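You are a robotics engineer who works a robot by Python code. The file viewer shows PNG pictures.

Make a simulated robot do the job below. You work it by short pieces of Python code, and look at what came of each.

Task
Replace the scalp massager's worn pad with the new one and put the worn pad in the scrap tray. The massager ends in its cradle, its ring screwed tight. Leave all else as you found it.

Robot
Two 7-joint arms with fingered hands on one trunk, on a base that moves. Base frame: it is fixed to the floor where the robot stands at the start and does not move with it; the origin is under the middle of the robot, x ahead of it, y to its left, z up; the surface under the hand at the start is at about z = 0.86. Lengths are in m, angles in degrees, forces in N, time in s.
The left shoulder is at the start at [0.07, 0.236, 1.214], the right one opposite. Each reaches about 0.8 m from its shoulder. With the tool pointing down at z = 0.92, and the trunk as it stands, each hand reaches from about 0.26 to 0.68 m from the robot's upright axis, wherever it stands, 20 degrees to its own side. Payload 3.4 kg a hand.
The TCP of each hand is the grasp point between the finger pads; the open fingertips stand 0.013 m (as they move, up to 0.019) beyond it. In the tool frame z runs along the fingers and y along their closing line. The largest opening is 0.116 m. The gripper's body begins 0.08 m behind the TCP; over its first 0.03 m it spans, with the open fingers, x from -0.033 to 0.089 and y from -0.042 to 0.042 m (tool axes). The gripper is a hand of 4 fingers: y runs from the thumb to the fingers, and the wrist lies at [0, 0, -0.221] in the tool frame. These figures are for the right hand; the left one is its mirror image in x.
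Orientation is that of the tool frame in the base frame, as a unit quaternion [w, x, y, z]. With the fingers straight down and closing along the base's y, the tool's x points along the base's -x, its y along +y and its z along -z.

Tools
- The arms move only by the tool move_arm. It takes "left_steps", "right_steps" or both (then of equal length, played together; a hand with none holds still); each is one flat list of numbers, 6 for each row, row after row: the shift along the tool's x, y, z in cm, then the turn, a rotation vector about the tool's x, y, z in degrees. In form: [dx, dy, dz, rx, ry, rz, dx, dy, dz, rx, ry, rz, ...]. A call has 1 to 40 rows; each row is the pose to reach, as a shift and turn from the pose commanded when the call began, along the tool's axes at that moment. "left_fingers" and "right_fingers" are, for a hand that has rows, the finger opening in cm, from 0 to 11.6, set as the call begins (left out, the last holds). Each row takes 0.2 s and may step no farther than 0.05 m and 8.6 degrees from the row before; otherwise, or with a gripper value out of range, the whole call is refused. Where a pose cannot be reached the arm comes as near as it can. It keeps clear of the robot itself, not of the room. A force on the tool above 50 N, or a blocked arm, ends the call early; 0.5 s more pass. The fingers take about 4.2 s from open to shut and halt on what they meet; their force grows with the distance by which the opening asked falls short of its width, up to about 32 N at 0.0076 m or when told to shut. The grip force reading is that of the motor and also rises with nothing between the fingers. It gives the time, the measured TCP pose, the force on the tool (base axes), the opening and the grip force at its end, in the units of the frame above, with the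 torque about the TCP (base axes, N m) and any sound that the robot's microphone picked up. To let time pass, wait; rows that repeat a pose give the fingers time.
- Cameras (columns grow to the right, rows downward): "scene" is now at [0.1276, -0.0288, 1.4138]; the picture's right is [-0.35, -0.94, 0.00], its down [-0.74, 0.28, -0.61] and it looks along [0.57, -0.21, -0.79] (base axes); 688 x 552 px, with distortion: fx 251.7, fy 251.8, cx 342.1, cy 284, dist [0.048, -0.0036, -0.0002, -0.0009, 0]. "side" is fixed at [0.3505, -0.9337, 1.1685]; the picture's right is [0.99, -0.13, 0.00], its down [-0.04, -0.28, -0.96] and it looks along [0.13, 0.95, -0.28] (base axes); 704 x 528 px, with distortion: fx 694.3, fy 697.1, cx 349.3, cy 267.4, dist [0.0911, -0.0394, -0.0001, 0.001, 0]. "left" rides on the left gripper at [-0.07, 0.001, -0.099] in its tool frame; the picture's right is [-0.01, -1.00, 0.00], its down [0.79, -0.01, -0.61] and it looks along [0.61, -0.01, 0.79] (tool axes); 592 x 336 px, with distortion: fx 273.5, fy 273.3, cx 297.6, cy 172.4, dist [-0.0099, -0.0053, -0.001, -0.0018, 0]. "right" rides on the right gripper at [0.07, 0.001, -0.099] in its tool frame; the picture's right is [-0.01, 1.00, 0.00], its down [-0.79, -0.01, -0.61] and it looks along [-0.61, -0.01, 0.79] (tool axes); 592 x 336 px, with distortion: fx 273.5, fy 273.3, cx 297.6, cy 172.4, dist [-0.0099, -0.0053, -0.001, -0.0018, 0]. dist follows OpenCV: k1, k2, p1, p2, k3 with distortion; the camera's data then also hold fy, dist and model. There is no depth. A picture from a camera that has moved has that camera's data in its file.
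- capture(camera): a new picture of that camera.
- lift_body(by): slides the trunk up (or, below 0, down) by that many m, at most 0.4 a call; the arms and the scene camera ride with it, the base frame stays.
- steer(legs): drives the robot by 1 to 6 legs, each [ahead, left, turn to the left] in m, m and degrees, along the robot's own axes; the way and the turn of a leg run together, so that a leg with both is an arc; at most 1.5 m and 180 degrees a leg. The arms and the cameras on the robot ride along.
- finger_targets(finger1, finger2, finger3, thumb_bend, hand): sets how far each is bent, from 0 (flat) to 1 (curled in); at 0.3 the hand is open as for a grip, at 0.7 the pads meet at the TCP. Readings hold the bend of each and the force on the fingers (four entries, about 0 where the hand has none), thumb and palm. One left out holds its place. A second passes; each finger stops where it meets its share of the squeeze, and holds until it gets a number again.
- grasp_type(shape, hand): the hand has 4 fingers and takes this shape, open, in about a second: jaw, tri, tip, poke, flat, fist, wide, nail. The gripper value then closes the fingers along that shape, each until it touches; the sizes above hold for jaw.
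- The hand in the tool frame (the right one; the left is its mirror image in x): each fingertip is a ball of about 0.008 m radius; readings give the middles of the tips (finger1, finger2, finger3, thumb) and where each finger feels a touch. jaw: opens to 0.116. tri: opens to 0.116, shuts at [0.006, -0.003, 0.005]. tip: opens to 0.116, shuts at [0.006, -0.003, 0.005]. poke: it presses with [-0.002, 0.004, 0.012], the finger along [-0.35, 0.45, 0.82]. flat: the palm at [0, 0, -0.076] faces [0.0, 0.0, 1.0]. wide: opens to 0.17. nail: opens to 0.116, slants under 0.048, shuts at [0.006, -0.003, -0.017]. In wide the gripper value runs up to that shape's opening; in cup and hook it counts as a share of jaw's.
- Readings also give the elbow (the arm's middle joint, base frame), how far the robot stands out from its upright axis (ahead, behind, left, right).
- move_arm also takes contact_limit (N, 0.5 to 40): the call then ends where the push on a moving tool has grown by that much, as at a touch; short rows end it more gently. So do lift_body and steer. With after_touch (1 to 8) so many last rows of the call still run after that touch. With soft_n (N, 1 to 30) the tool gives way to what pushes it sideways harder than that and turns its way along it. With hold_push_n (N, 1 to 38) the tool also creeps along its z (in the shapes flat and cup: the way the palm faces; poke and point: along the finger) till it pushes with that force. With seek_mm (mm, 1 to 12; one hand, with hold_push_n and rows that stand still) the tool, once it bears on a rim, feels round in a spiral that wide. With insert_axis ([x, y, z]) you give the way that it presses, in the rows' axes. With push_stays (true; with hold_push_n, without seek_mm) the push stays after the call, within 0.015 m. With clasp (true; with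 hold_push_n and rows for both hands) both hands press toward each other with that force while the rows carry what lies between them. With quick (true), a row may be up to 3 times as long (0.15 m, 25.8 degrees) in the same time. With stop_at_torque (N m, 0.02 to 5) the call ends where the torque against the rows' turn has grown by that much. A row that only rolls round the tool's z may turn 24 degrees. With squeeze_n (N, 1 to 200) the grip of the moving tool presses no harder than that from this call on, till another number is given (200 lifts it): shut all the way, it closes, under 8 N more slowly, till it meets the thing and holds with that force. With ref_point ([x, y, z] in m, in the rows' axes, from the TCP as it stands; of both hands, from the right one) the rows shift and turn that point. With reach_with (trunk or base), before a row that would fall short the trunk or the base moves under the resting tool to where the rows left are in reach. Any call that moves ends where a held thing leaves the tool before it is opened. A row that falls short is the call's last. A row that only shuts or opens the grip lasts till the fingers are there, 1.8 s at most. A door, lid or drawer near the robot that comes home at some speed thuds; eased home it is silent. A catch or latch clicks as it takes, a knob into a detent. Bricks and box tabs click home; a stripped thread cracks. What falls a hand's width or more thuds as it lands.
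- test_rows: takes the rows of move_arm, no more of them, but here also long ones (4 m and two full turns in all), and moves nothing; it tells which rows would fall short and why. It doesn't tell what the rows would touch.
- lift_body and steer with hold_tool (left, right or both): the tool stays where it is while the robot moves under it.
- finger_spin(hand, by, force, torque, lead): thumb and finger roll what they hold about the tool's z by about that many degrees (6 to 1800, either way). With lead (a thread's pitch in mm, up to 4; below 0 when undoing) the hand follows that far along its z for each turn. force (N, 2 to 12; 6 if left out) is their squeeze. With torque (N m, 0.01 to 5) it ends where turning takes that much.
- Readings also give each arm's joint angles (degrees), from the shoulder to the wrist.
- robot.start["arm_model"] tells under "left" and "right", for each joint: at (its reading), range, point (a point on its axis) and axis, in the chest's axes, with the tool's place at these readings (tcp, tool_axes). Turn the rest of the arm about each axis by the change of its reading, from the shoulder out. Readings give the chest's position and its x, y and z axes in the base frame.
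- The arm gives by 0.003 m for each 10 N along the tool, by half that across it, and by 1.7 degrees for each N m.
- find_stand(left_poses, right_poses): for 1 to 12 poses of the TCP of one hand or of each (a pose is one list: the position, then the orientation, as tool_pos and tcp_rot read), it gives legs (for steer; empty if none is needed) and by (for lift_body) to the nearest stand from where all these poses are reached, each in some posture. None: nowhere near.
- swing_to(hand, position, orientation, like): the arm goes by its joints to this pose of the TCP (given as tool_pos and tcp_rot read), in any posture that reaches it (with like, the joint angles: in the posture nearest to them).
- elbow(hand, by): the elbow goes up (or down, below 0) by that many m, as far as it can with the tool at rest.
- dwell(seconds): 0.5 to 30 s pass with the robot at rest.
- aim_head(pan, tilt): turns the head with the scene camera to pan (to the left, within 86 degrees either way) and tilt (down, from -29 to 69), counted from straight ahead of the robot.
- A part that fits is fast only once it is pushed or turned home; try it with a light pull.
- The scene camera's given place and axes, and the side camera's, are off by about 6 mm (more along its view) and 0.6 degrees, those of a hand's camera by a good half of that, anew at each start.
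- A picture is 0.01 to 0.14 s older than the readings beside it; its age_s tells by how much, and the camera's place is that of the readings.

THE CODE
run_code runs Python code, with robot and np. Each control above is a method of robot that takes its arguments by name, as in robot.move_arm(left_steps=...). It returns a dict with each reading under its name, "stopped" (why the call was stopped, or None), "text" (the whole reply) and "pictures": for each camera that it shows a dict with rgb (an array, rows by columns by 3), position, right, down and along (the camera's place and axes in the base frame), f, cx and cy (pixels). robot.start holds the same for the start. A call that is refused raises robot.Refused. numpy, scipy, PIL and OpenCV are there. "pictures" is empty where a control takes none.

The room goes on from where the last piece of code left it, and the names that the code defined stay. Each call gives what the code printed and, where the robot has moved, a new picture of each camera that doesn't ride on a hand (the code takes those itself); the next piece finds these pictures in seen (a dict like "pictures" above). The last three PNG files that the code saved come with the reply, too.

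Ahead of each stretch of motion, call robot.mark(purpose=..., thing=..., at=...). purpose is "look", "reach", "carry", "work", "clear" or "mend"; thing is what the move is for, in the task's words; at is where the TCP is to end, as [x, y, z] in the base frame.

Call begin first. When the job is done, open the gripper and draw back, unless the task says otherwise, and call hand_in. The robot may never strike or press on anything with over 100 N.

Request:
begin()

```text
The code runs in /workdir/runs/start0.
time: 0.0
left_tool_pos: [0.5637, 0.0801, 1.138]
left_tcp_rot: [0.001, 0.0, 1.0, 0.002]
left_contact_force: [-0.1, 0.1, -0.1]
left_moment: [0.01, -0.01, -0.01]
left_width: 0.116
left_grip_force: 0.1
left_shape: jaw
left_bend: [0.3, 0.3, 0.3, 0.3]
left_finger forces: [0.0, 0.0, 0.0, 0.0, 0.1, 0.0]
left_fingertips: [[-0.0194, 0.066, 0.0053], [0.0182, 0.0656, 0.0044], [0.0192, -0.066, 0.0049], [-0.0191, -0.0661, 0.0045]]
left_joint angles: [100.2, 12.4, -77.5, 56.9, -89.6, 107.6, -44.3]
left_elbow: [0.3374, 0.2693, 1.2682]
right_tool_pos: [0.3888, -0.2724, 1.0582]
right_tcp_rot: [-0.001, 0.0, 1.0, 0.0]
right_contact_force: [0.1, -0.7, -0.2]
right_moment: [-0.01, 0.0, 0.0]
right_width: 0.116
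right_grip_force: 0.0
right_shape: jaw
right_bend: [0.3, 0.3, 0.3, 0.3]
right_finger forces: [0.1, 0.0, 0.1, 0.1, 0.1, 0.0]
right_fingertips: [[0.0193, 0.0655, 0.005], [-0.0192, 0.0651, 0.005], [-0.019, -0.0658, 0.0051], [0.0192, -0.0658, 0.005]]
right_joint angles: [54.7, 63.3, -37.2, 123.6, 88.0, -115.1, -37.4]
right_elbow: [0.1969, -0.4721, 1.1522]
trunk travel left (down, up): [-0.721, 0.219]
robot x, y, heading: [0.0026, -0.0016, 0.0]
stands out: [0.659, 0.263, 0.339, 0.55]
chest position: [0.0038, -0.0004, 1.2148]
chest axes: [[1.0, 0.0, -0.003], [0.0, 1.0, 0.001], [0.003, -0.001, 1.0]]
head pan, tilt: [-20.5, 52.3]
at 0 s; pictures: scene, side
```

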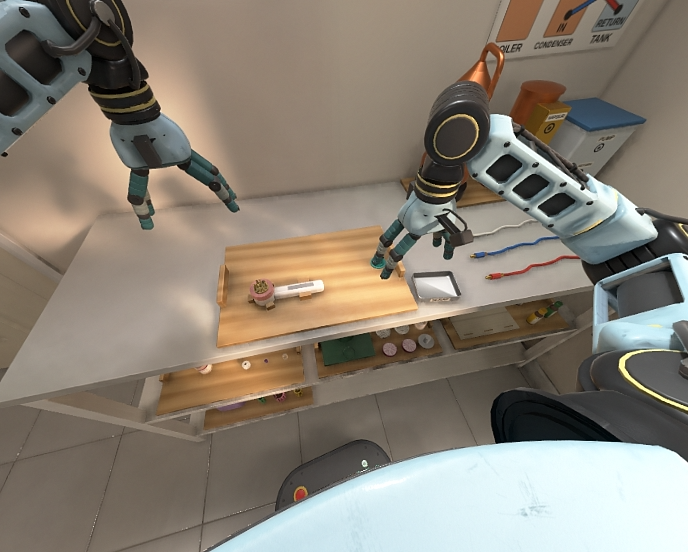

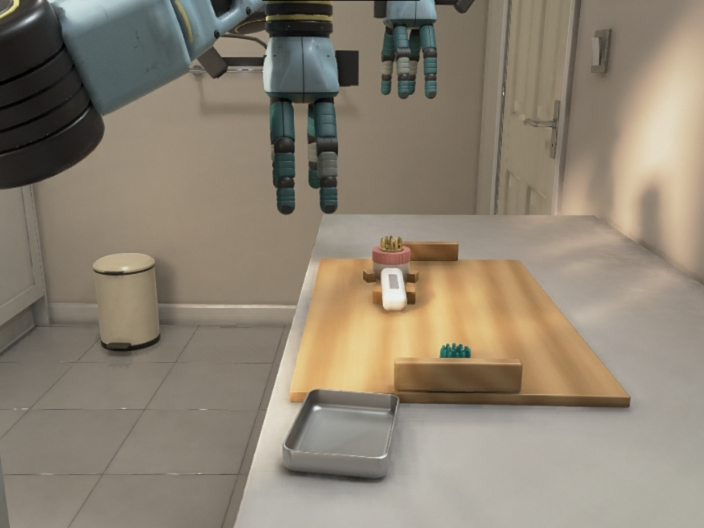

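```python
from PIL import Image
import cv2, json
print(robot.start.keys())
P={}
for c in ['scene','side','left','right']:
    r=robot.capture(camera=c)
    P[c]=r['pictures'][c]
    print(c,{k:v for k,v in P[c].items() if k!='rgb'})
def crop(p,box,s,name):
    im=Image.fromarray(p['rgb']).crop(box)
    im=im.resize((im.width*s,im.height*s),Image.BICUBIC); im.save(name)
crop(P['scene'],(210,220,480,350),5,'a.png')
crop(P['side'],(340,215,500,385),6,'b.png')
Image.fromarray(np.vstack([P['left']['rgb'],P['right']['rgb']])).resize((1184,1344),Image.BICUBIC).save('c.png')
print(robot.start['arm_model'])
```

```text
dict_keys(['stopped', 'text', 'time', 'left_tool_pos', 'left_tcp_rot', 'left_contact_force', 'left_moment', 'left_width', 'left_grip_force', 'left_shape', 'left_bend', 'left_finger forces', 'left_fingertips', 'left_joint angles', 'left_elbow', 'right_tool_pos', 'right_tcp_rot', 'right_contact_force', 'right_moment', 'right_width', 'right_grip_force', 'right_shape', 'right_bend', 'right_finger forces', 'right_fingertips', 'right_joint angles', 'right_elbow', 'trunk travel left (down, up)', 'robot x, y, heading', 'stands out', 'chest position', 'chest axes', 'head pan, tilt', 'pictures', 'arm_model'])
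scene {'position': array([ 0.1276, -0.0288,  1.4138]), 'right': array([-3.507e-01, -9.365e-01,  1.000e-04]), 'down': array([-0.7431,  0.2781, -0.6087]), 'along': array([ 0.57  , -0.2136, -0.7934]), 'f': 251.7, 'cx': 342.1, 'cy': 284.0, 'fy': 251.8, 'dist': array([ 0.048 , -0.0036, -0.0002, -0.0009,  0.    ]), 'model': 'radial', 'age_s': 0.043}
side {'position': array([ 0.3505, -0.9337,  1.1685]), 'right': array([ 0.9914, -0.1312,  0.    ]), 'down': array([-0.0372, -0.2814, -0.9589]), 'along': array([ 0.1258,  0.9506, -0.2838]), 'f': 694.3, 'cx': 349.3, 'cy': 267.4, 'fy': 697.1, 'dist': array([ 0.0911, -0.0394, -0.0001,  0.001 ,  0.    ]), 'model': 'radial', 'age_s': 0.092}
left {'position': array([0.6347, 0.0792, 1.2373]), 'right': array([ 9.6e-03, -1.0e+00,  4.0e-04]), 'down': array([-0.7956, -0.0073,  0.6058]), 'along': array([-0.6058, -0.0061, -0.7957]), 'f': 273.5, 'cx': 297.6, 'cy': 172.4, 'fy': 273.3, 'dist': array([-0.0099, -0.0053, -0.001 , -0.0018,  0.    ]), 'model': 'radial', 'age_s': 0.024}
right {'position': array([ 0.3189, -0.2706,  1.1563]), 'right': array([8.1e-03, 1.0e+00, 2.0e-04]), 'down': array([ 0.7954, -0.0066,  0.606 ]), 'along': array([ 0.606 , -0.0047, -0.7955]), 'f': 273.5, 'cx': 297.6, 'cy': 172.4, 'fy': 273.3, 'dist': array([-0.0099, -0.0053, -0.001 , -0.0018,  0.    ]), 'model': 'radial', 'age_s': 0.025}
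{'left': {'at': [100.19, 12.36, -77.49, 56.92, -89.61, 107.6, -44.28], 'range': [[-66.0, 170.0], [-23.0, 147.0], [-147.0, 147.0], [2.0, 144.0], [-164.0, 164.0], [-115.0, 115.0], [-172.0, 172.0]], 'point': [[0.0664, 0.1704, 0.0001], [0.0664, 0.2373, 0.0001], [0.1452, 0.2548, 0.0145], [0.334, 0.2685, 0.0553], [0.419, 0.2223, 0.0853], [0.556, 0.0815, 0.1486], [0.5563, 0.0815, 0.0936]], 'axis': [[0.0, -1.0, 0.001], [-0.1798, 0.0009, 0.9837], [-0.9609, -0.2141, -0.1755], [0.2212, -0.2125, -0.9518], [-0.664, 0.682, -0.3065], [0.7158, 0.6983, 0.0033], [-0.0054, 0.0008, 1.0]], 'slides': [False, False, False, False, False, False, False], 'tcp': [0.5572, 0.0814, -0.0728], 'tool_axes': [[-1.0, -0.0002, -0.0054], [-0.0002, 1.0, -0.0008], [0.0054, -0.0008, -1.0]]}, 'right': {'at': [54.69, 63.34, -37.23, 123.57, 87.98, -115.09, -37.4], 'range': [[-66.0, 170.0], [-23.0, 147.0], [-147.0, 147.0], [2.0, 144.0], [-164.0, 164.0], [-115.0, 115.0], [-172.0, 172.0]], 'point': [[0.0664, -0.168, 0.0005], [0.0664, -0.2349, 0.0005], [0.0965, -0.3083, -0.0206], [0.1926, -0.4716, -0.0601], [0.2688, -0.4187, -0.0196], [0.3817, -0.2699, 0.0682], [0.382, -0.27, 0.0132]], 'axis': [[0.0, -1.0, 0.001], [-0.5756, -0.0008, -0.8177], [0.3669, -0.894, -0.2574], [-0.2336, -0.3563, 0.9047], [0.5474, 0.7208, 0.4252], [0.7949, -0.6067, 0.0052], [0.005, -0.0021, -1.0]], 'slides': [False, False, False, False, False, False, False], 'tcp': [0.3828, -0.2704, -0.1533], 'tool_axes': [[-1.0, -0.0007, -0.005], [-0.0007, 1.0, -0.0021], [0.005, -0.0021, -1.0]]}}
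at 0 s; pictures: a.png, b.png, c.png
```

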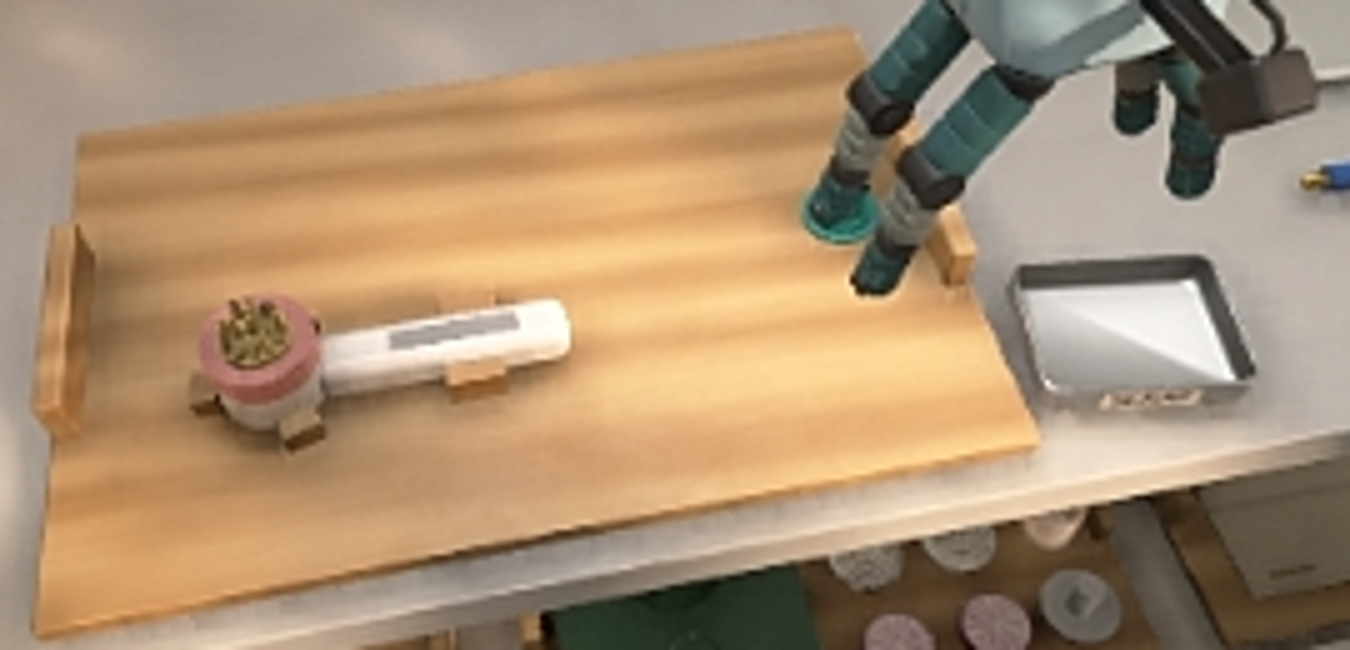

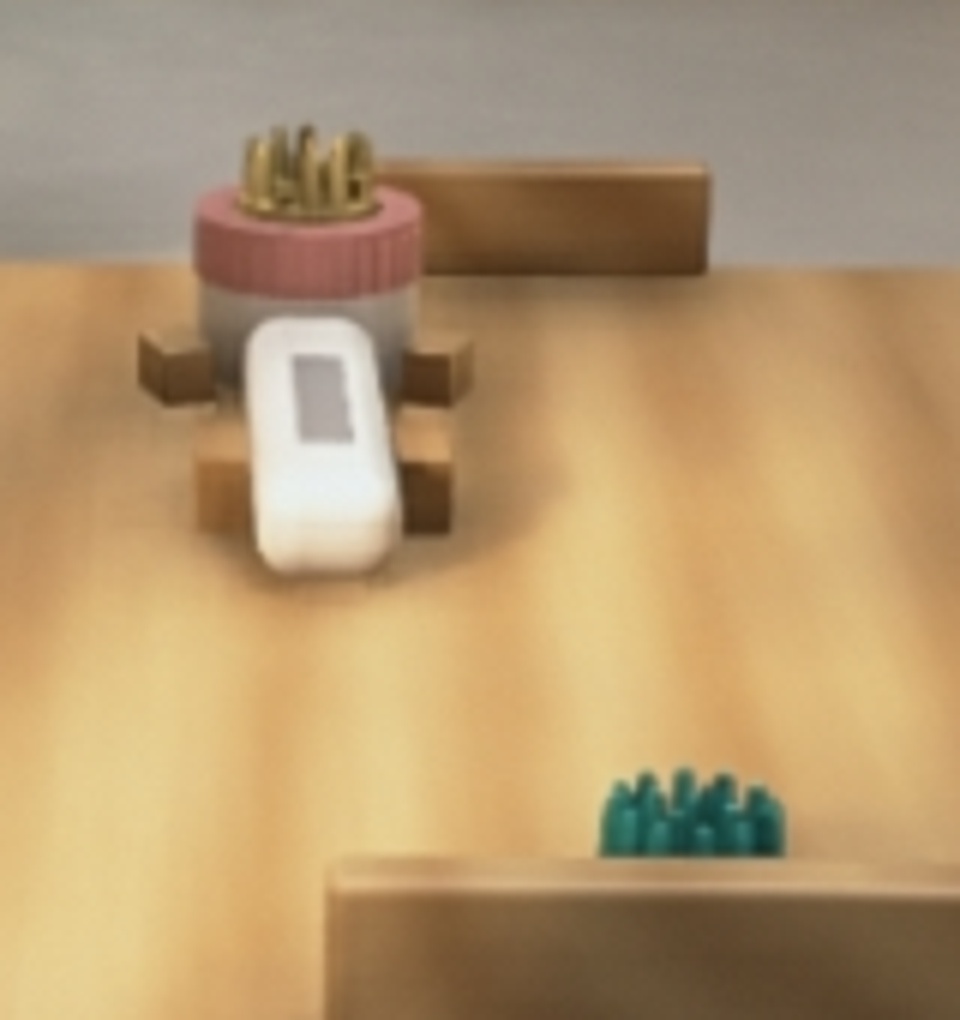

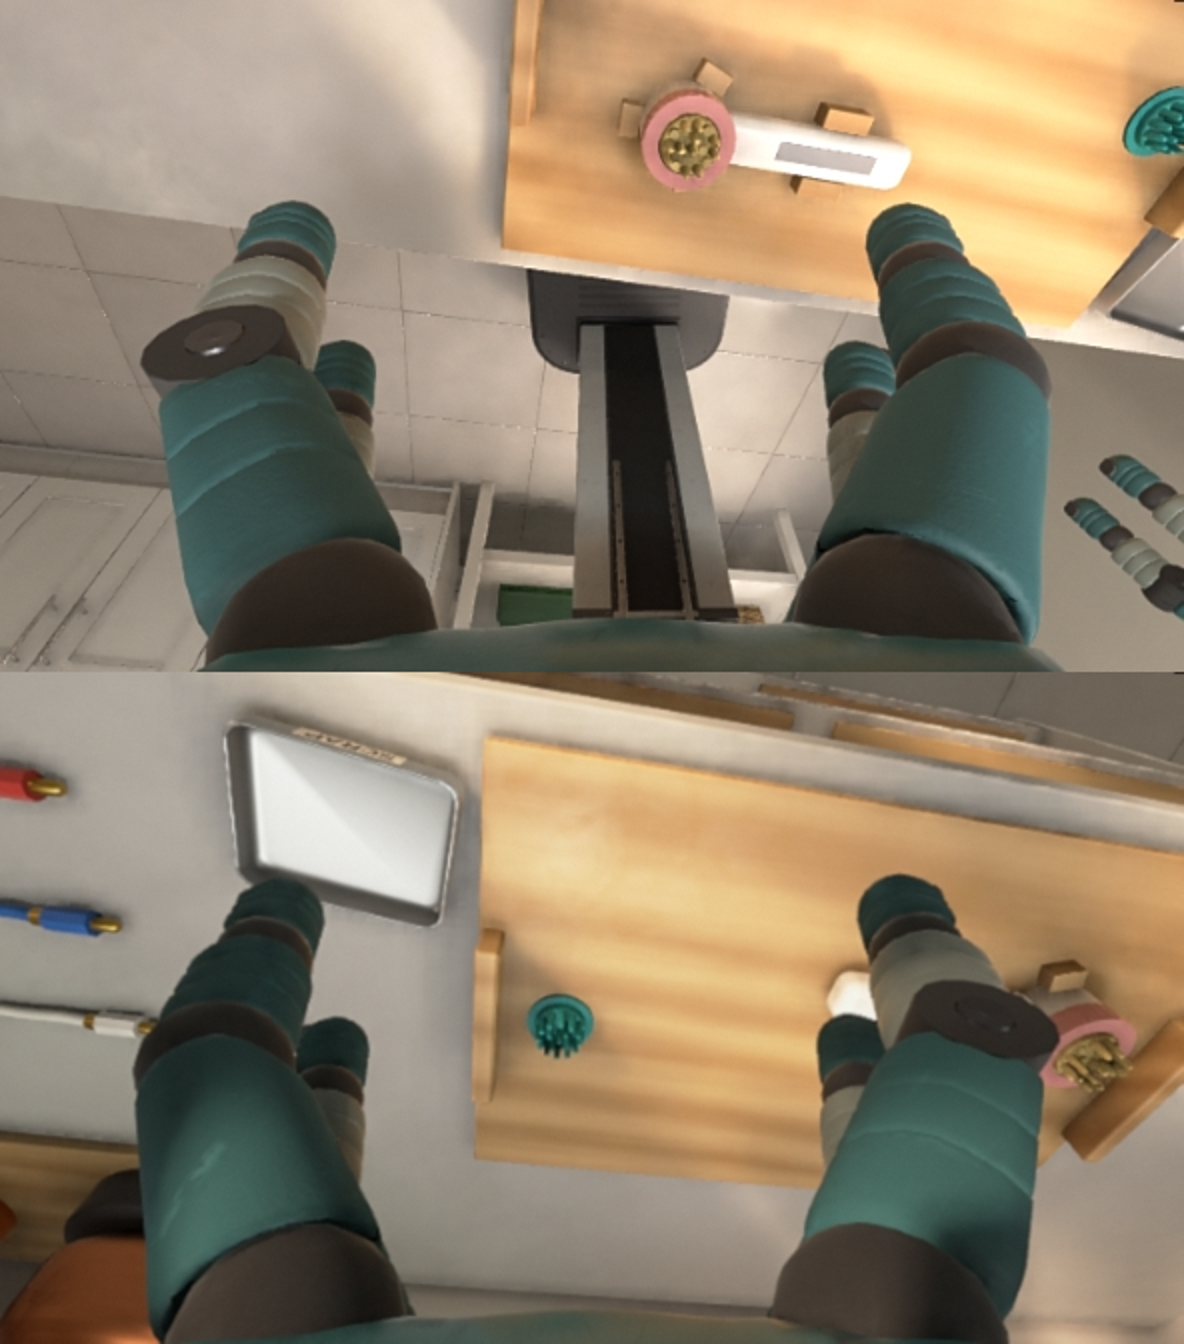

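```python
from scipy.spatial.transform import Rotation as Rot
def Kof(p): return np.array([[p['f'],0,p['cx']],[0,p['fy'],p['cy']],[0,0,1.]])
def Rof(p):
    M=np.array([p['right'],p['down'],p['along']],float); u,s,vt=np.linalg.svd(M); return u@vt
def ray(p,uv):
    n=cv2.undistortPoints(np.array([[uv]],float),Kof(p),np.array(p['dist'],float))[0,0]
    d=Rof(p).T@np.array([n[0],n[1],1]); return np.array(p['position'],float),d/np.linalg.norm(d)
def onz(p,uv,z):
    o,d=ray(p,uv); return o+d*(z-o[2])/d[2]
def proj(p,X):
    X=np.atleast_2d(np.array(X,float)); Xc=(X-p['position'])@Rof(p).T
    uv,_=cv2.projectPoints(Xc,np.zeros(3),np.zeros(3),Kof(p),np.array(p['dist'],float)); return uv[:,0,:]
def tri(obs):
    A=np.zeros((3,3));b=np.zeros(3)
    for p,uv in obs:
        o,d=ray(p,uv);M=np.eye(3)-np.outer(d,d);A+=M;b+=M@o
    X=np.linalg.solve(A,b)
    return X,[np.round(proj(p,X)[0]-uv,1) for p,uv in obs]
def avg(c,n=6):
    ps=[robot.capture(camera=c)['pictures'][c] for i in range(n)]
    p=dict(ps[-1]); p['rgb']=np.mean([q['rgb'].astype(float) for q in ps],0).round().astype(np.uint8); return p
for c in P: P[c]=avg(c)
P0=dict(P)
crop(P['left'],(300,20,470,110),8,'a.png')
crop(P['right'],(245,145,315,210),14,'b.png')
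crop(P['side'],(355,225,430,320),12,'c.png')
```

```text
at 0 s; pictures: a.png, b.png, c.png
```

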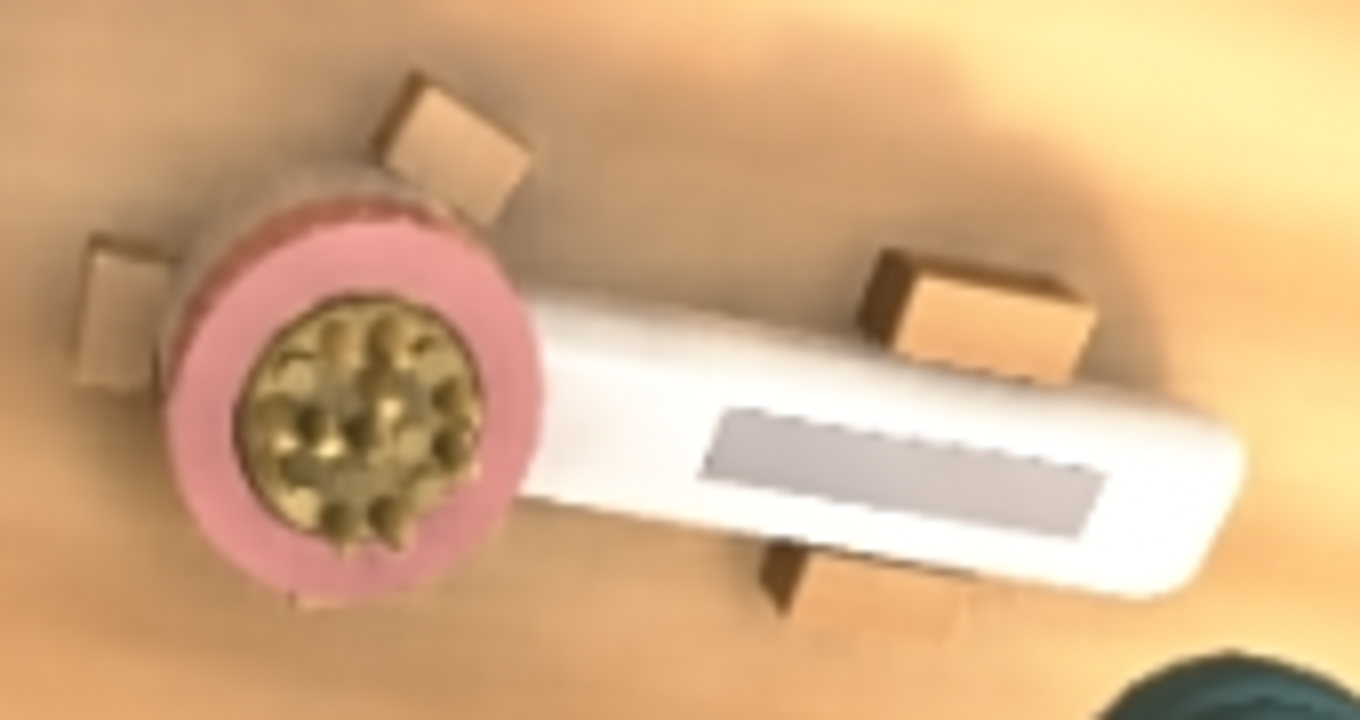

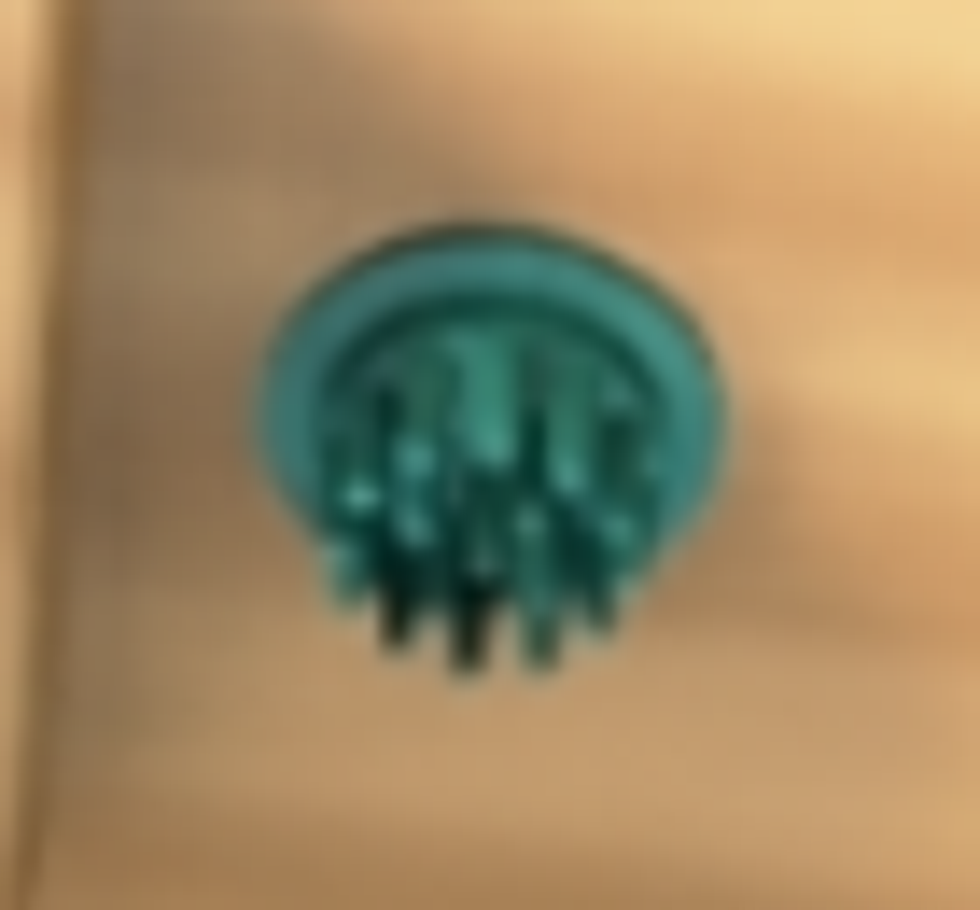

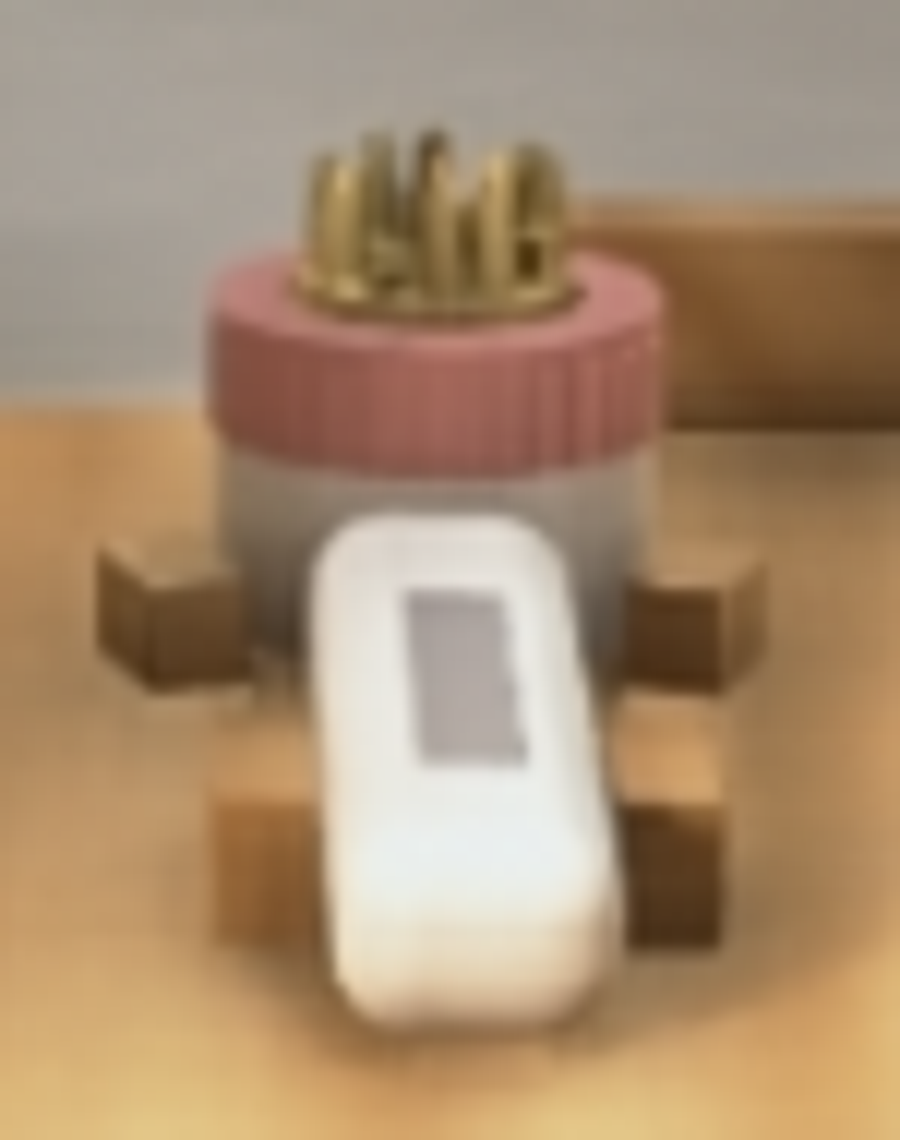

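```python
def px(box,s,u,v): return np.array([box[0]+u/s-.5,box[1]+v/s-.5])
L=lambda u,v:(P0['left'],px((300,20),8,u,v))
Lf=lambda u,v:(P0['left'],px((0,0),2,u,v))
Rf=lambda u,v:(P0['right'],px((0,0),2,u,v-672))
Rr=lambda u,v:(P0['right'],px((245,145),14,u,v))
S=lambda u,v:(P0['side'],px((355,225),12,u,v))
Sf=lambda u,v:(P0['side'],np.array([u,v],float))
C=lambda u,v:(P0['scene'],px((210,220),5,u,v))
np.set_printoptions(precision=4,suppress=True,linewidth=150)
F={'ringtop':[L(356,411),S(437,295),C(260,340),Rf(1086,1046)],
'label_hf':[L(730,405),S(503,590),C(386,328)],
'label_hn':[L(697,478),S(402,591),C(391,351)],
'label_ef':[L(1108,470),S(528,765),C(514,308)],
'label_en':[L(1079,540),S(420,765),C(520,329)],
'board_nl':[Lf(503,246),Sf(320,260),C(36,634)],
'board_nr':[Lf(1070,325),Sf(290,393),C(1040,440),Rf(486,738)],
'board_fr':[Sf(630,397),C(853,28),Rf(475,1158)],
'board_fl':[Sf(520,261),C(78,136)],
'pad':[Rr(490,415),C(840,215)],
}
for k,o in F.items(): print(k,*tri(o))
for z in (0.92,0.93):
    a=onz(*L(166,420),z);b=onz(*L(546,400),z);print(z,a,b,np.linalg.norm(a-b))
crop(P['scene'],(240,265,340,320),12,'a.png')
crop(P['right'],(400,120,592,240),6,'b.png')
crop(P['left'],(520,20,592,110),10,'c.png')
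```

```text
ringtop [0.538  0.0248 0.9105] [array([-0.8, -1.7]), array([-0.2, -1.9]), array([1.6, 3.1]), array([-0.5,  4.9])]
label_hf [ 0.537  -0.0353  0.8953] [array([-0.2, -3.3]), array([ 1.6, -4.6]), array([1.7, 2.7])]
label_hn [ 0.5249 -0.0336  0.8938] [array([ 0.2, -2.8]), array([ 1.1, -3.7]), array([1.2, 2.2])]
label_ef [ 0.5273 -0.0987  0.8946] [array([ 1.2, -2.9]), array([ 1.9, -4.4]), array([1. , 2.7])]
label_en [ 0.5153 -0.0978  0.8938] [array([ 0.9, -2.4]), array([ 1.6, -3.6]), array([0.9, 2.3])]
board_nl [0.4477 0.1493 0.8646] [array([-1.6, -1.9]), array([ 1.1, -3.1]), array([2.4, 2. ])]
board_nr [ 0.3754 -0.3257  0.8658] [array([1. , 0.8]), array([ 1.8, -1.6]), array([0.1, 2.9]), array([-1.3,  5.5])]
board_fr [ 0.692  -0.375   0.8681] [array([ 3.5, -2.6]), array([0.4, 2.9]), array([-0.3,  3.4])]
board_fl [0.7719 0.1073 0.8634] [array([ 3.3, -3.6]), array([0.8, 2.5])]
pad [ 0.5455 -0.2961  0.873 ] [array([0.2, 4.8]), array([0.7, 2.1])]
0.92 [0.5373 0.0522 0.92  ] [ 0.5408 -0.0016  0.92  ] 0.05395290337940652
0.93 [0.5404 0.0531 0.93  ] [0.5437 0.0009 0.93  ] 0.05225252823350655
at 0 s; pictures: a.png, b.png, c.png
```

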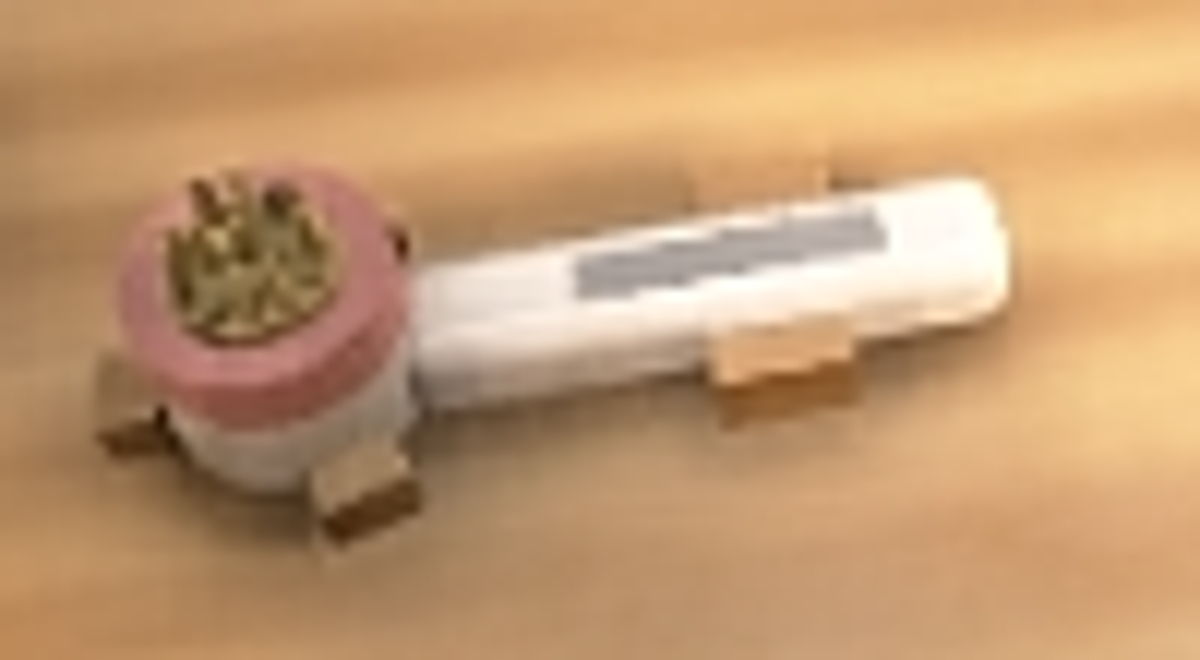

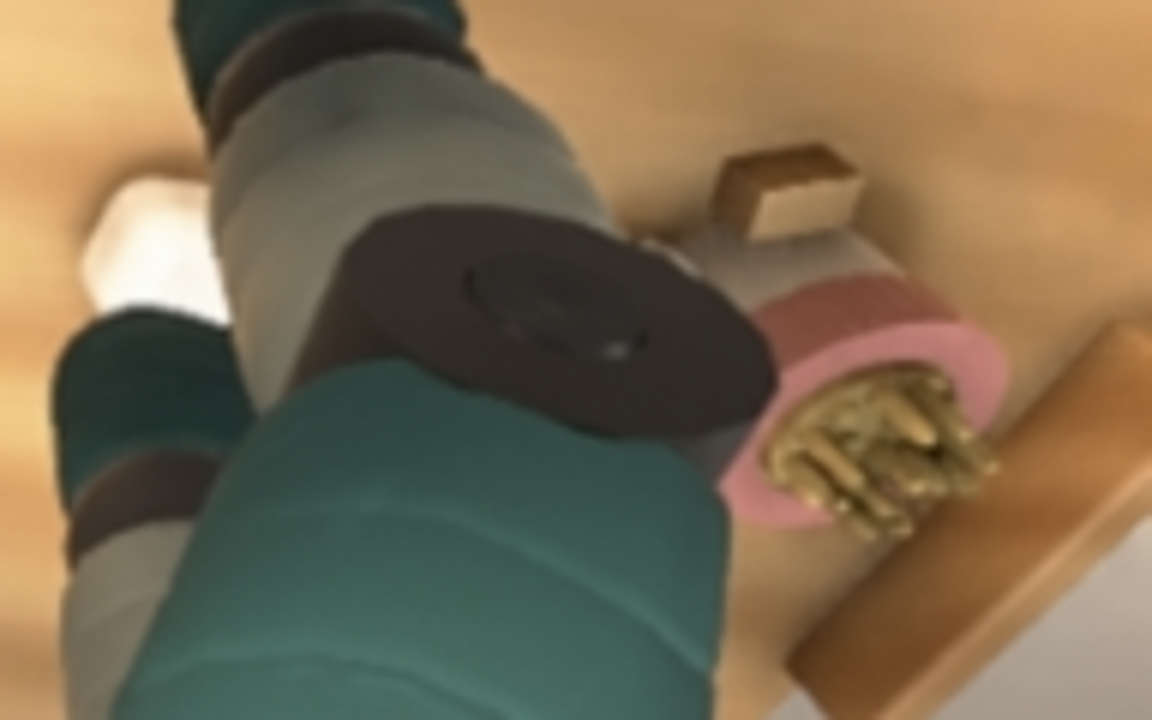

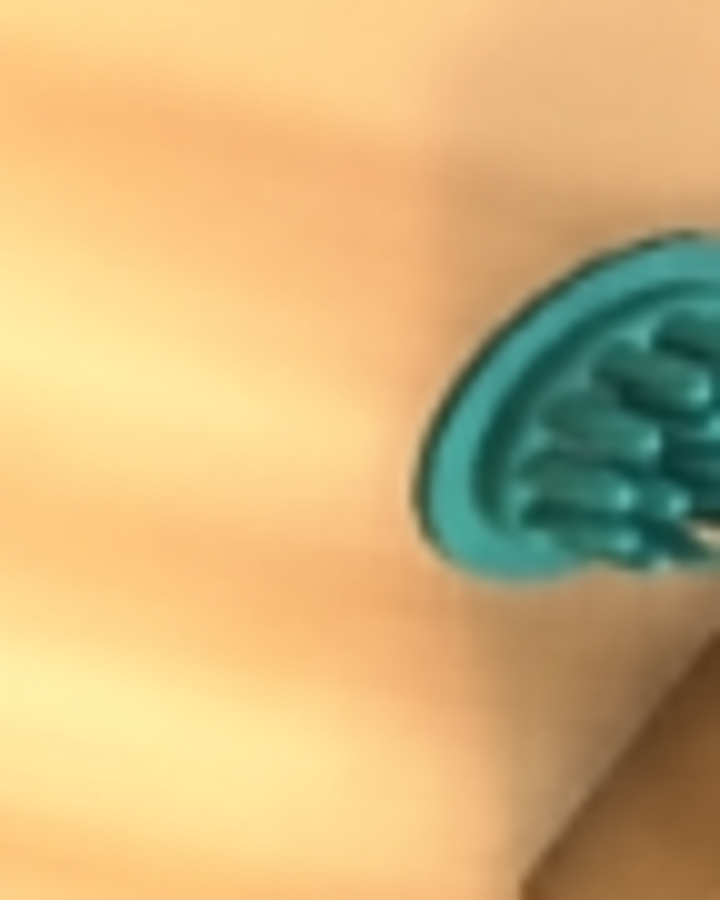

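```python
def Rq(q): return Rot.from_quat([q[1],q[2],q[3],q[0]]).as_matrix()
def qR(R):
    q=Rot.from_matrix(R).as_quat(); return [float(q[3]),float(q[0]),float(q[1]),float(q[2])]
def tips(r,h): return np.array(r[h+'_tool_pos'])+np.array(r[h+'_fingertips'])@Rq(r[h+'_tcp_rot']).T
def over(p,box,s,name,pts=(),balls=(),curves=()):
    im=np.array(Image.fromarray(p['rgb']).crop(box).resize(((box[2]-box[0])*s,(box[3]-box[1])*s),Image.BICUBIC))
    f=lambda uv:tuple(int(round(x)) for x in ((uv+.5-np.array(box[:2]))*s))
    for X in pts: cv2.circle(im,f(proj(p,X)[0]),3,(255,0,0),-1)
    cs=list(curves)
    for X in balls:
        d=X-p['position'];d/=np.linalg.norm(d);a=np.cross(d,[.3,.5,.8]);a/=np.linalg.norm(a);b=np.cross(d,a)
        cs.append([X+.008*(a*np.cos(t)+b*np.sin(t)) for t in np.linspace(0,2*np.pi,40)])
    for c in cs:
        cv2.polylines(im,[np.array([f(u) for u in proj(p,c)],np.int32)],False,(0,0,255) if len(c)!=40 else (255,0,0),1,cv2.LINE_AA)
    if name: Image.fromarray(im).save(name)
    return im
r0=robot.start
T=np.vstack([tips(r0,'left'),tips(r0,'right')])
over(P0['side'],(260,60,450,230),6,'a.png',balls=T)
over(P0['scene'],(120,180,470,300),4,'b.png',balls=T)
Image.fromarray(np.vstack([over(P0['left'],(90,80,592,280),3,None,balls=T),over(P0['right'],(90,80,592,280),3,None,balls=T[4:])])).save('c.png')
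```

```text
at 0 s; pictures: a.png, b.png, c.png
```

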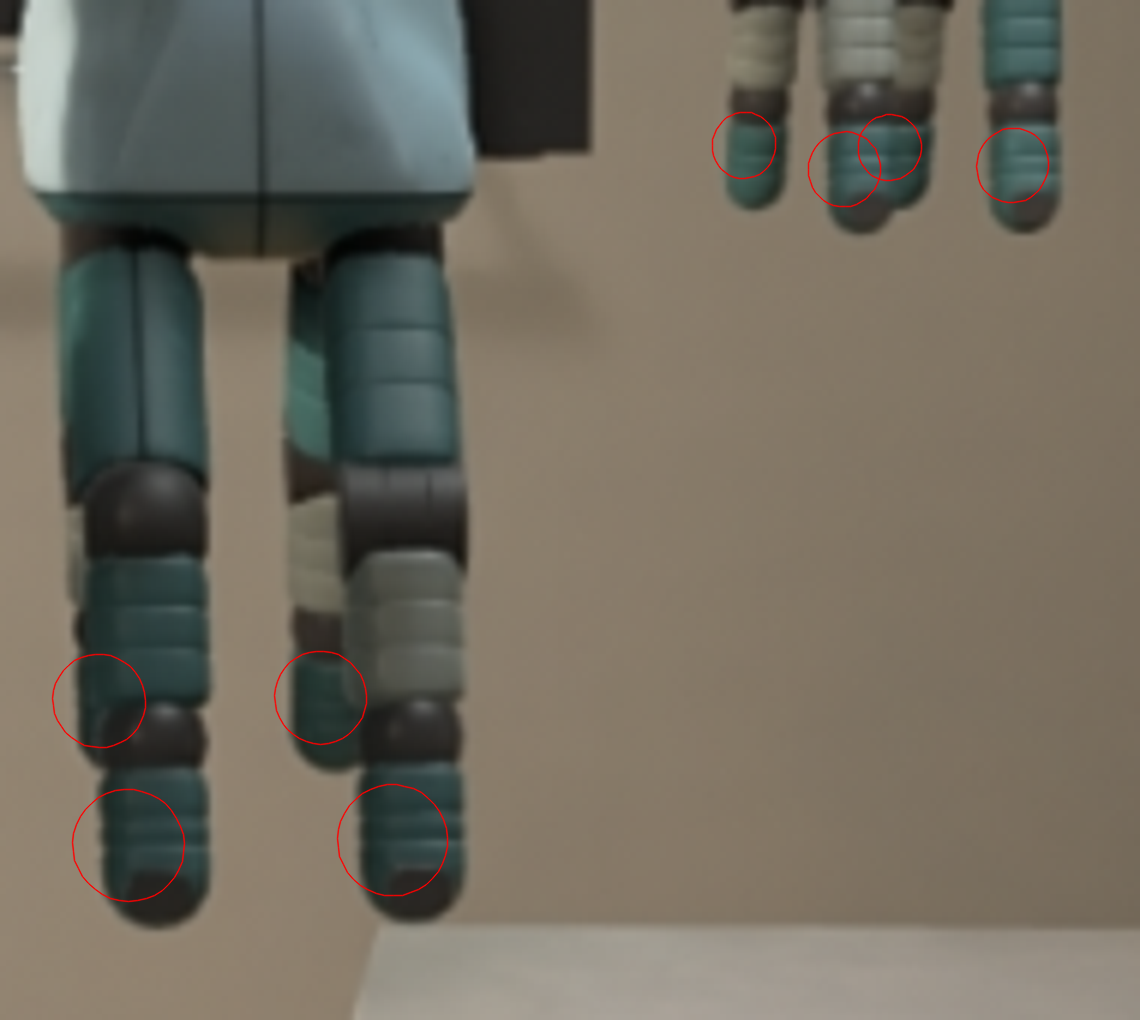

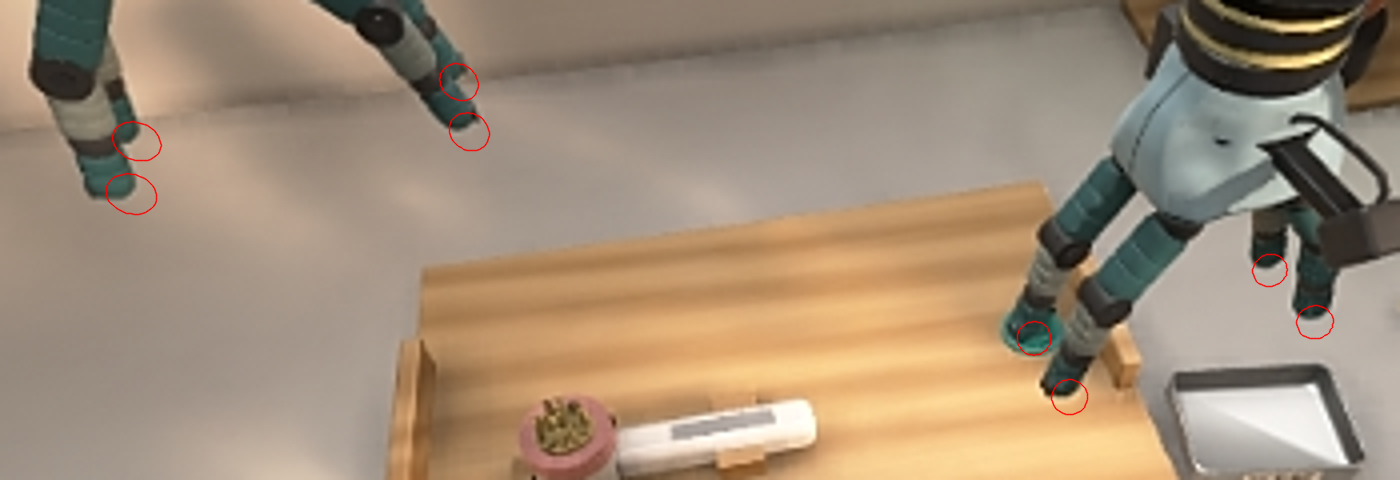

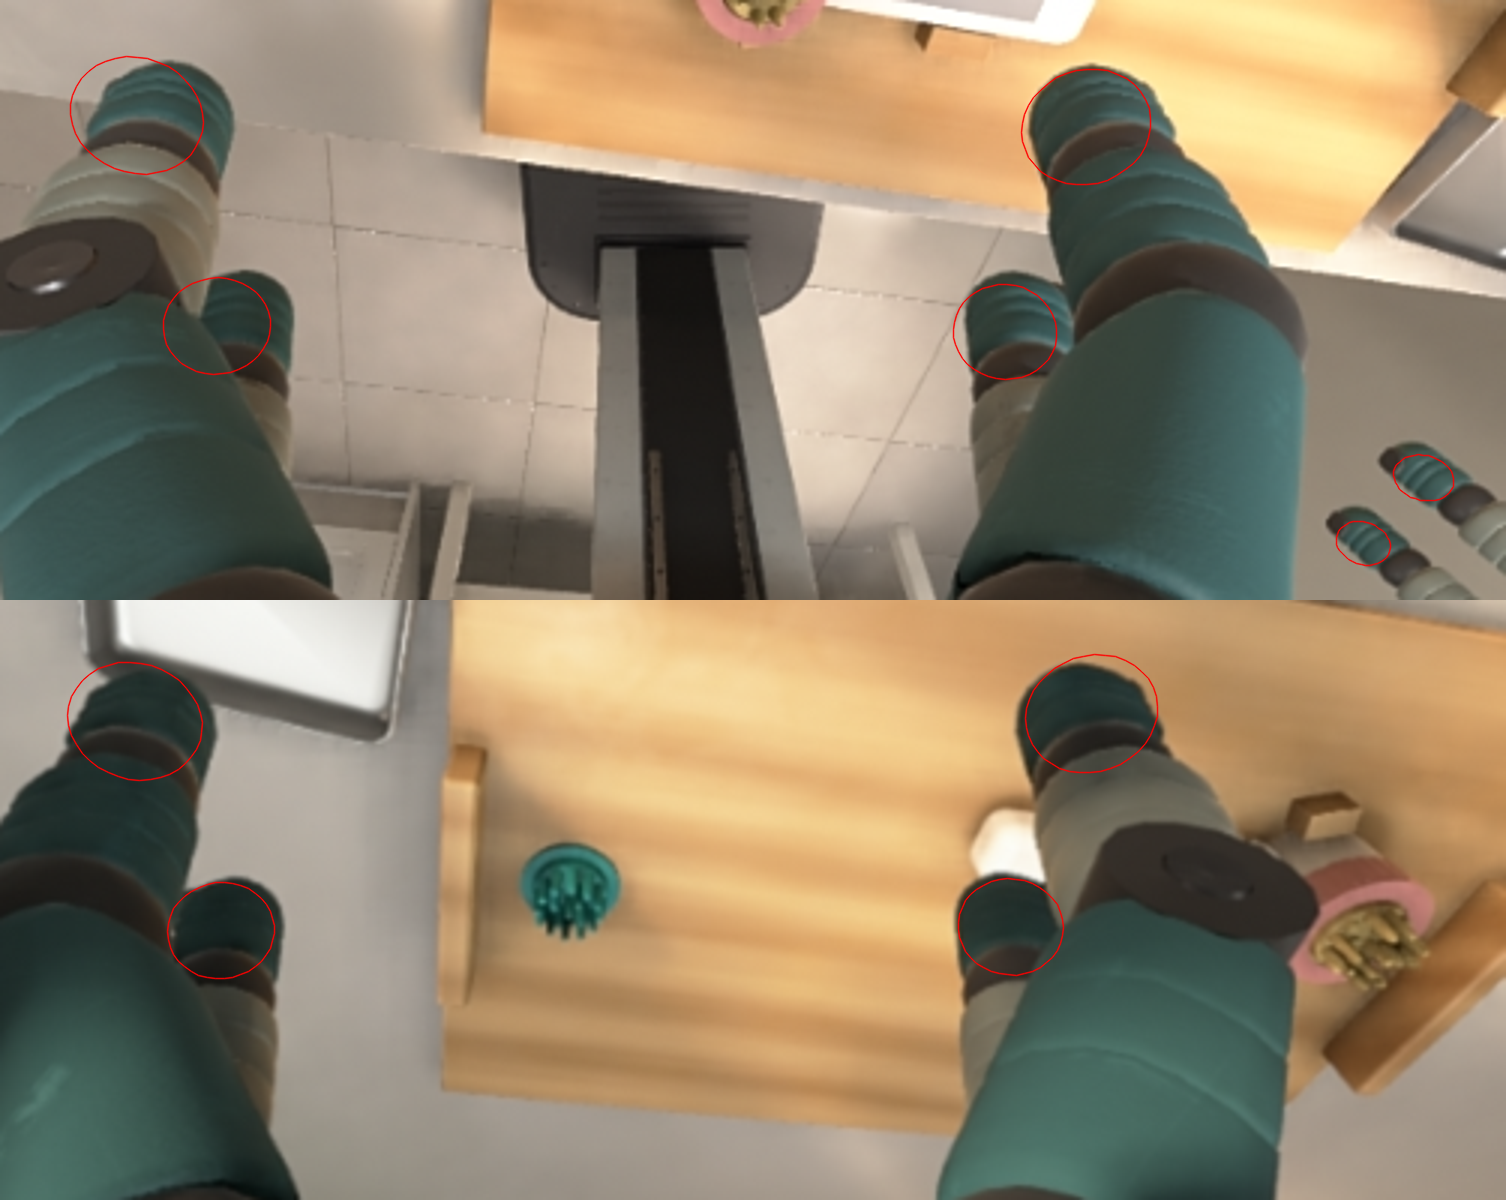

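```python
from scipy.optimize import least_squares
for c in P0: P0[c]['name']=c
CORR={c:np.zeros(6) for c in P0}
def cor(p,k=None):
    k=CORR[p['name']] if k is None else k
    R=Rof(p); q=dict(p); q['position']=p['position']+R.T@k[:3]
    R2=Rot.from_rotvec(k[3:]).as_matrix()@R; q['right'],q['down'],q['along']=R2; return q
S2=lambda u,v:(P0['side'],px((260,60),6,u,v))
C2=lambda u,v:(P0['scene'],px((120,180),4,u,v))
C3=lambda u,v:(P0['scene'],px((240,265),12,u,v))
R3=lambda u,v:(P0['right'],px((400,120),6,u,v))
KN=[]
def addknown(o,cands,sig):
    p,uv=o; pr=proj(p,cands); i=np.argmin(np.linalg.norm(pr-uv,axis=1)); KN.append((p,uv,cands[i],sig)); return i
print([addknown(S2(*a),T,.6) for a in [(156,875),(412,869),(334,728),(755,180),(860,200),(900,178),(1024,198)]])
print([addknown(C2(*a),T,.8) for a in [(109,179),(457,111),(1060,378),(1312,301),(1269,250)]])
for i in range(4):
    KN.append((P0['left'],proj(P0['left'],T[i])[0]+[17/3,0.2 if T[i][0]>.56 else -3.3],T[i],1.5))
    KN.append((P0['right'],proj(P0['right'],T[4+i])[0]+[.7,2.1 if T[4+i][0]<.39 else -1.3],T[4+i],1.5))
L4=lambda u,v:(P0['left'],px((90,80),3,u,v))
print([addknown(L4(*a),T,1.2) for a in [(1410,465),(1353,528)]])
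F['ringtop']=[L(356,411),S(437,295),C3(259,277),R3(866,424)]
F['label_hf'][2]=C3(570,258);F['label_hn'][2]=C3(579,303);F['label_ef'][2]=C3(876,208);F['label_en'][2]=C3(889,250)
F['blk_a']=[L(884,352),S(612,710)]
del F['blk_a']
F['blk_b']=[L(1098,308),S(722,803)]
F['blk_c']=[S(213,803),C3(862,360),L(955,643)]
F['blk_d']=[S(150,588),C3(417,478),R3(763,192)]
F['blk_e']=[S(98,541),C3(322,515),R3(863,178)]
LEVEL=[['board_nl','board_nr','board_fr','board_fl'],['label_hf','label_hn','label_ef','label_en']]
def BA():
    names=list(CORR); keys=list(F)
    x0=np.concatenate([CORR[n] for n in names]+[tri([(cor(p),uv) for p,uv in F[k]])[0] for k in keys])
    def res(x):
        ks={n:x[6*i:6*i+6] for i,n in enumerate(names)}; X={k:x[24+3*i:27+3*i] for i,k in enumerate(keys)}
        cache={}
        def cc(p):
            if id(p) not in cache: cache[id(p)]=cor(p,ks[p['name']])
            return cache[id(p)]
        r=[]
        for n in names:
            f=1 if n in('scene','side') else .55
            r+=list(ks[n][:3]/(np.array([.004,.004,.006])*f))+list(ks[n][3:]/(np.radians(.45)*f))
        for p,uv,Xk,s in KN: r+=list((proj(cc(p),Xk)[0]-uv)/s)
        for k in keys:
            for p,uv in F[k]: r+=list((proj(cc(p),X[k])[0]-uv)/(1. if k.startswith('board') else .5))
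        for g in LEVEL:
            z=np.array([X[k][2] for k in g]); r+=list((z-z.mean())/.0005)
        return np.array(r)
    s=least_squares(res,x0,loss='soft_l1',x_scale=.01)
    for i,n in enumerate(names): CORR[n]=s.x[6*i:6*i+6]; print(n,CORR[n][:3]*1000,np.degrees(CORR[n][3:]))
    for k in keys: print(k,*tri([(cor(p),uv) for p,uv in F[k]]))
    print([ (p['name'],np.round(proj(cor(p),Xk)[0]-uv,1).tolist()) for p,uv,Xk,s in KN])
BA()
```

```text
[np.int64(7), np.int64(6), np.int64(5), np.int64(1), np.int64(2), np.int64(0), np.int64(3)]
[np.int64(1), np.int64(2), np.int64(4), np.int64(7), np.int64(6)]
[np.int64(5), np.int64(4)]
scene [1.9092 3.3393 5.3371] [ 0.5256 -0.1372 -0.3047]
side [-2.6124  0.2837 -0.9076] [-0.4138  0.051  -0.0758]
left [-3.6105 -0.3705 -1.1167] [ 0.5456 -0.4426 -0.1354]
right [-1.3713 -0.5038 -0.6792] [ 0.2385 -0.4009 -0.0012]
ringtop [0.5343 0.0247 0.9147] [array([0.1, 0.4]), array([-0.3,  0.2]), array([-0.3, -0. ]), array([-0.7,  0.4])]
label_hf [ 0.5309 -0.0357  0.8962] [array([-0.3, -0.3]), array([-0.1, -0.2]), array([ 0.2, -0. ])]
label_hn [ 0.5194 -0.034   0.8957] [array([ 0.3, -0.2]), array([-0.2,  0. ]), array([-0.1,  0. ])]
label_ef [ 0.5213 -0.099   0.8955] [array([ 0.2, -0.1]), array([-0., -0.]), array([-0. ,  0.1])]
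label_en [ 0.5098 -0.0981  0.8955] [array([0.2, 0.1]), array([0. , 0.1]), array([-0.1,  0. ])]
board_nl [0.4428 0.1477 0.8688] [array([-0.4,  0.1]), array([ 0.5, -0.3]), array([0.5, 0.3])]
board_nr [ 0.3715 -0.3244  0.8686] [array([-1.8,  0.8]), array([1.1, 0.1]), array([ 0. , -0.1]), array([-1.5,  1. ])]
board_fr [ 0.6853 -0.373   0.8691] [array([-0.7,  0.3]), array([-0.3,  0.1]), array([-0.8,  0.4])]
board_fl [0.7609 0.1014 0.8678] [array([ 0.3, -0.3]), array([0.1, 0.2])]
pad [ 0.54   -0.2951  0.8716] [array([-0. ,  0.2]), array([0. , 0.1])]
blk_b [ 0.5438 -0.093   0.8883] [array([ 0.1, -0.1]), array([-0.1, -0. ])]
blk_c [ 0.4894 -0.0858  0.8885] [array([ 0. , -0.1]), array([0., 0.]), array([-0., -0.])]
blk_d [0.4971 0.0062 0.8847] [array([0.2, 0.3]), array([ 0.1, -0.2]), array([ 0.7, -0.4])]
blk_e [0.4941 0.0255 0.8851] [array([0.4, 0.2]), array([0.2, 0. ]), array([ 1. , -0.1])]
[('side', [-0.9, -0.0]), ('side', [0.3, 0.0]), ('side', [0.7, -0.1]), ('side', [0.1, -0.5]), ('side', [-0.5, 0.1]), ('side', [0.1, 0.2]), ('side', [0.1, -0.2]), ('scene', [-0.1, -0.8]), ('scene', [-0.9, 0.2]), ('scene', [1.1, 0.2]), ('scene', [0.0, 0.3]), ('scene', [-0.6, 0.1]), ('left', [1.3, -1.4]), ('right', [-0.7, -1.5]), ('left', [0.1, 1.7]), ('right', [-1.0, 1.0]), ('left', [-2.3, 0.9]), ('right', [0.4, 1.1]), ('left', [-1.4, -1.7]), ('right', [0.9, -2.0]), ('left', [2.2, 0.4]), ('left', [1.1, 1.0])]
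at 0 s; pictures: none, as the robot has not moved
```

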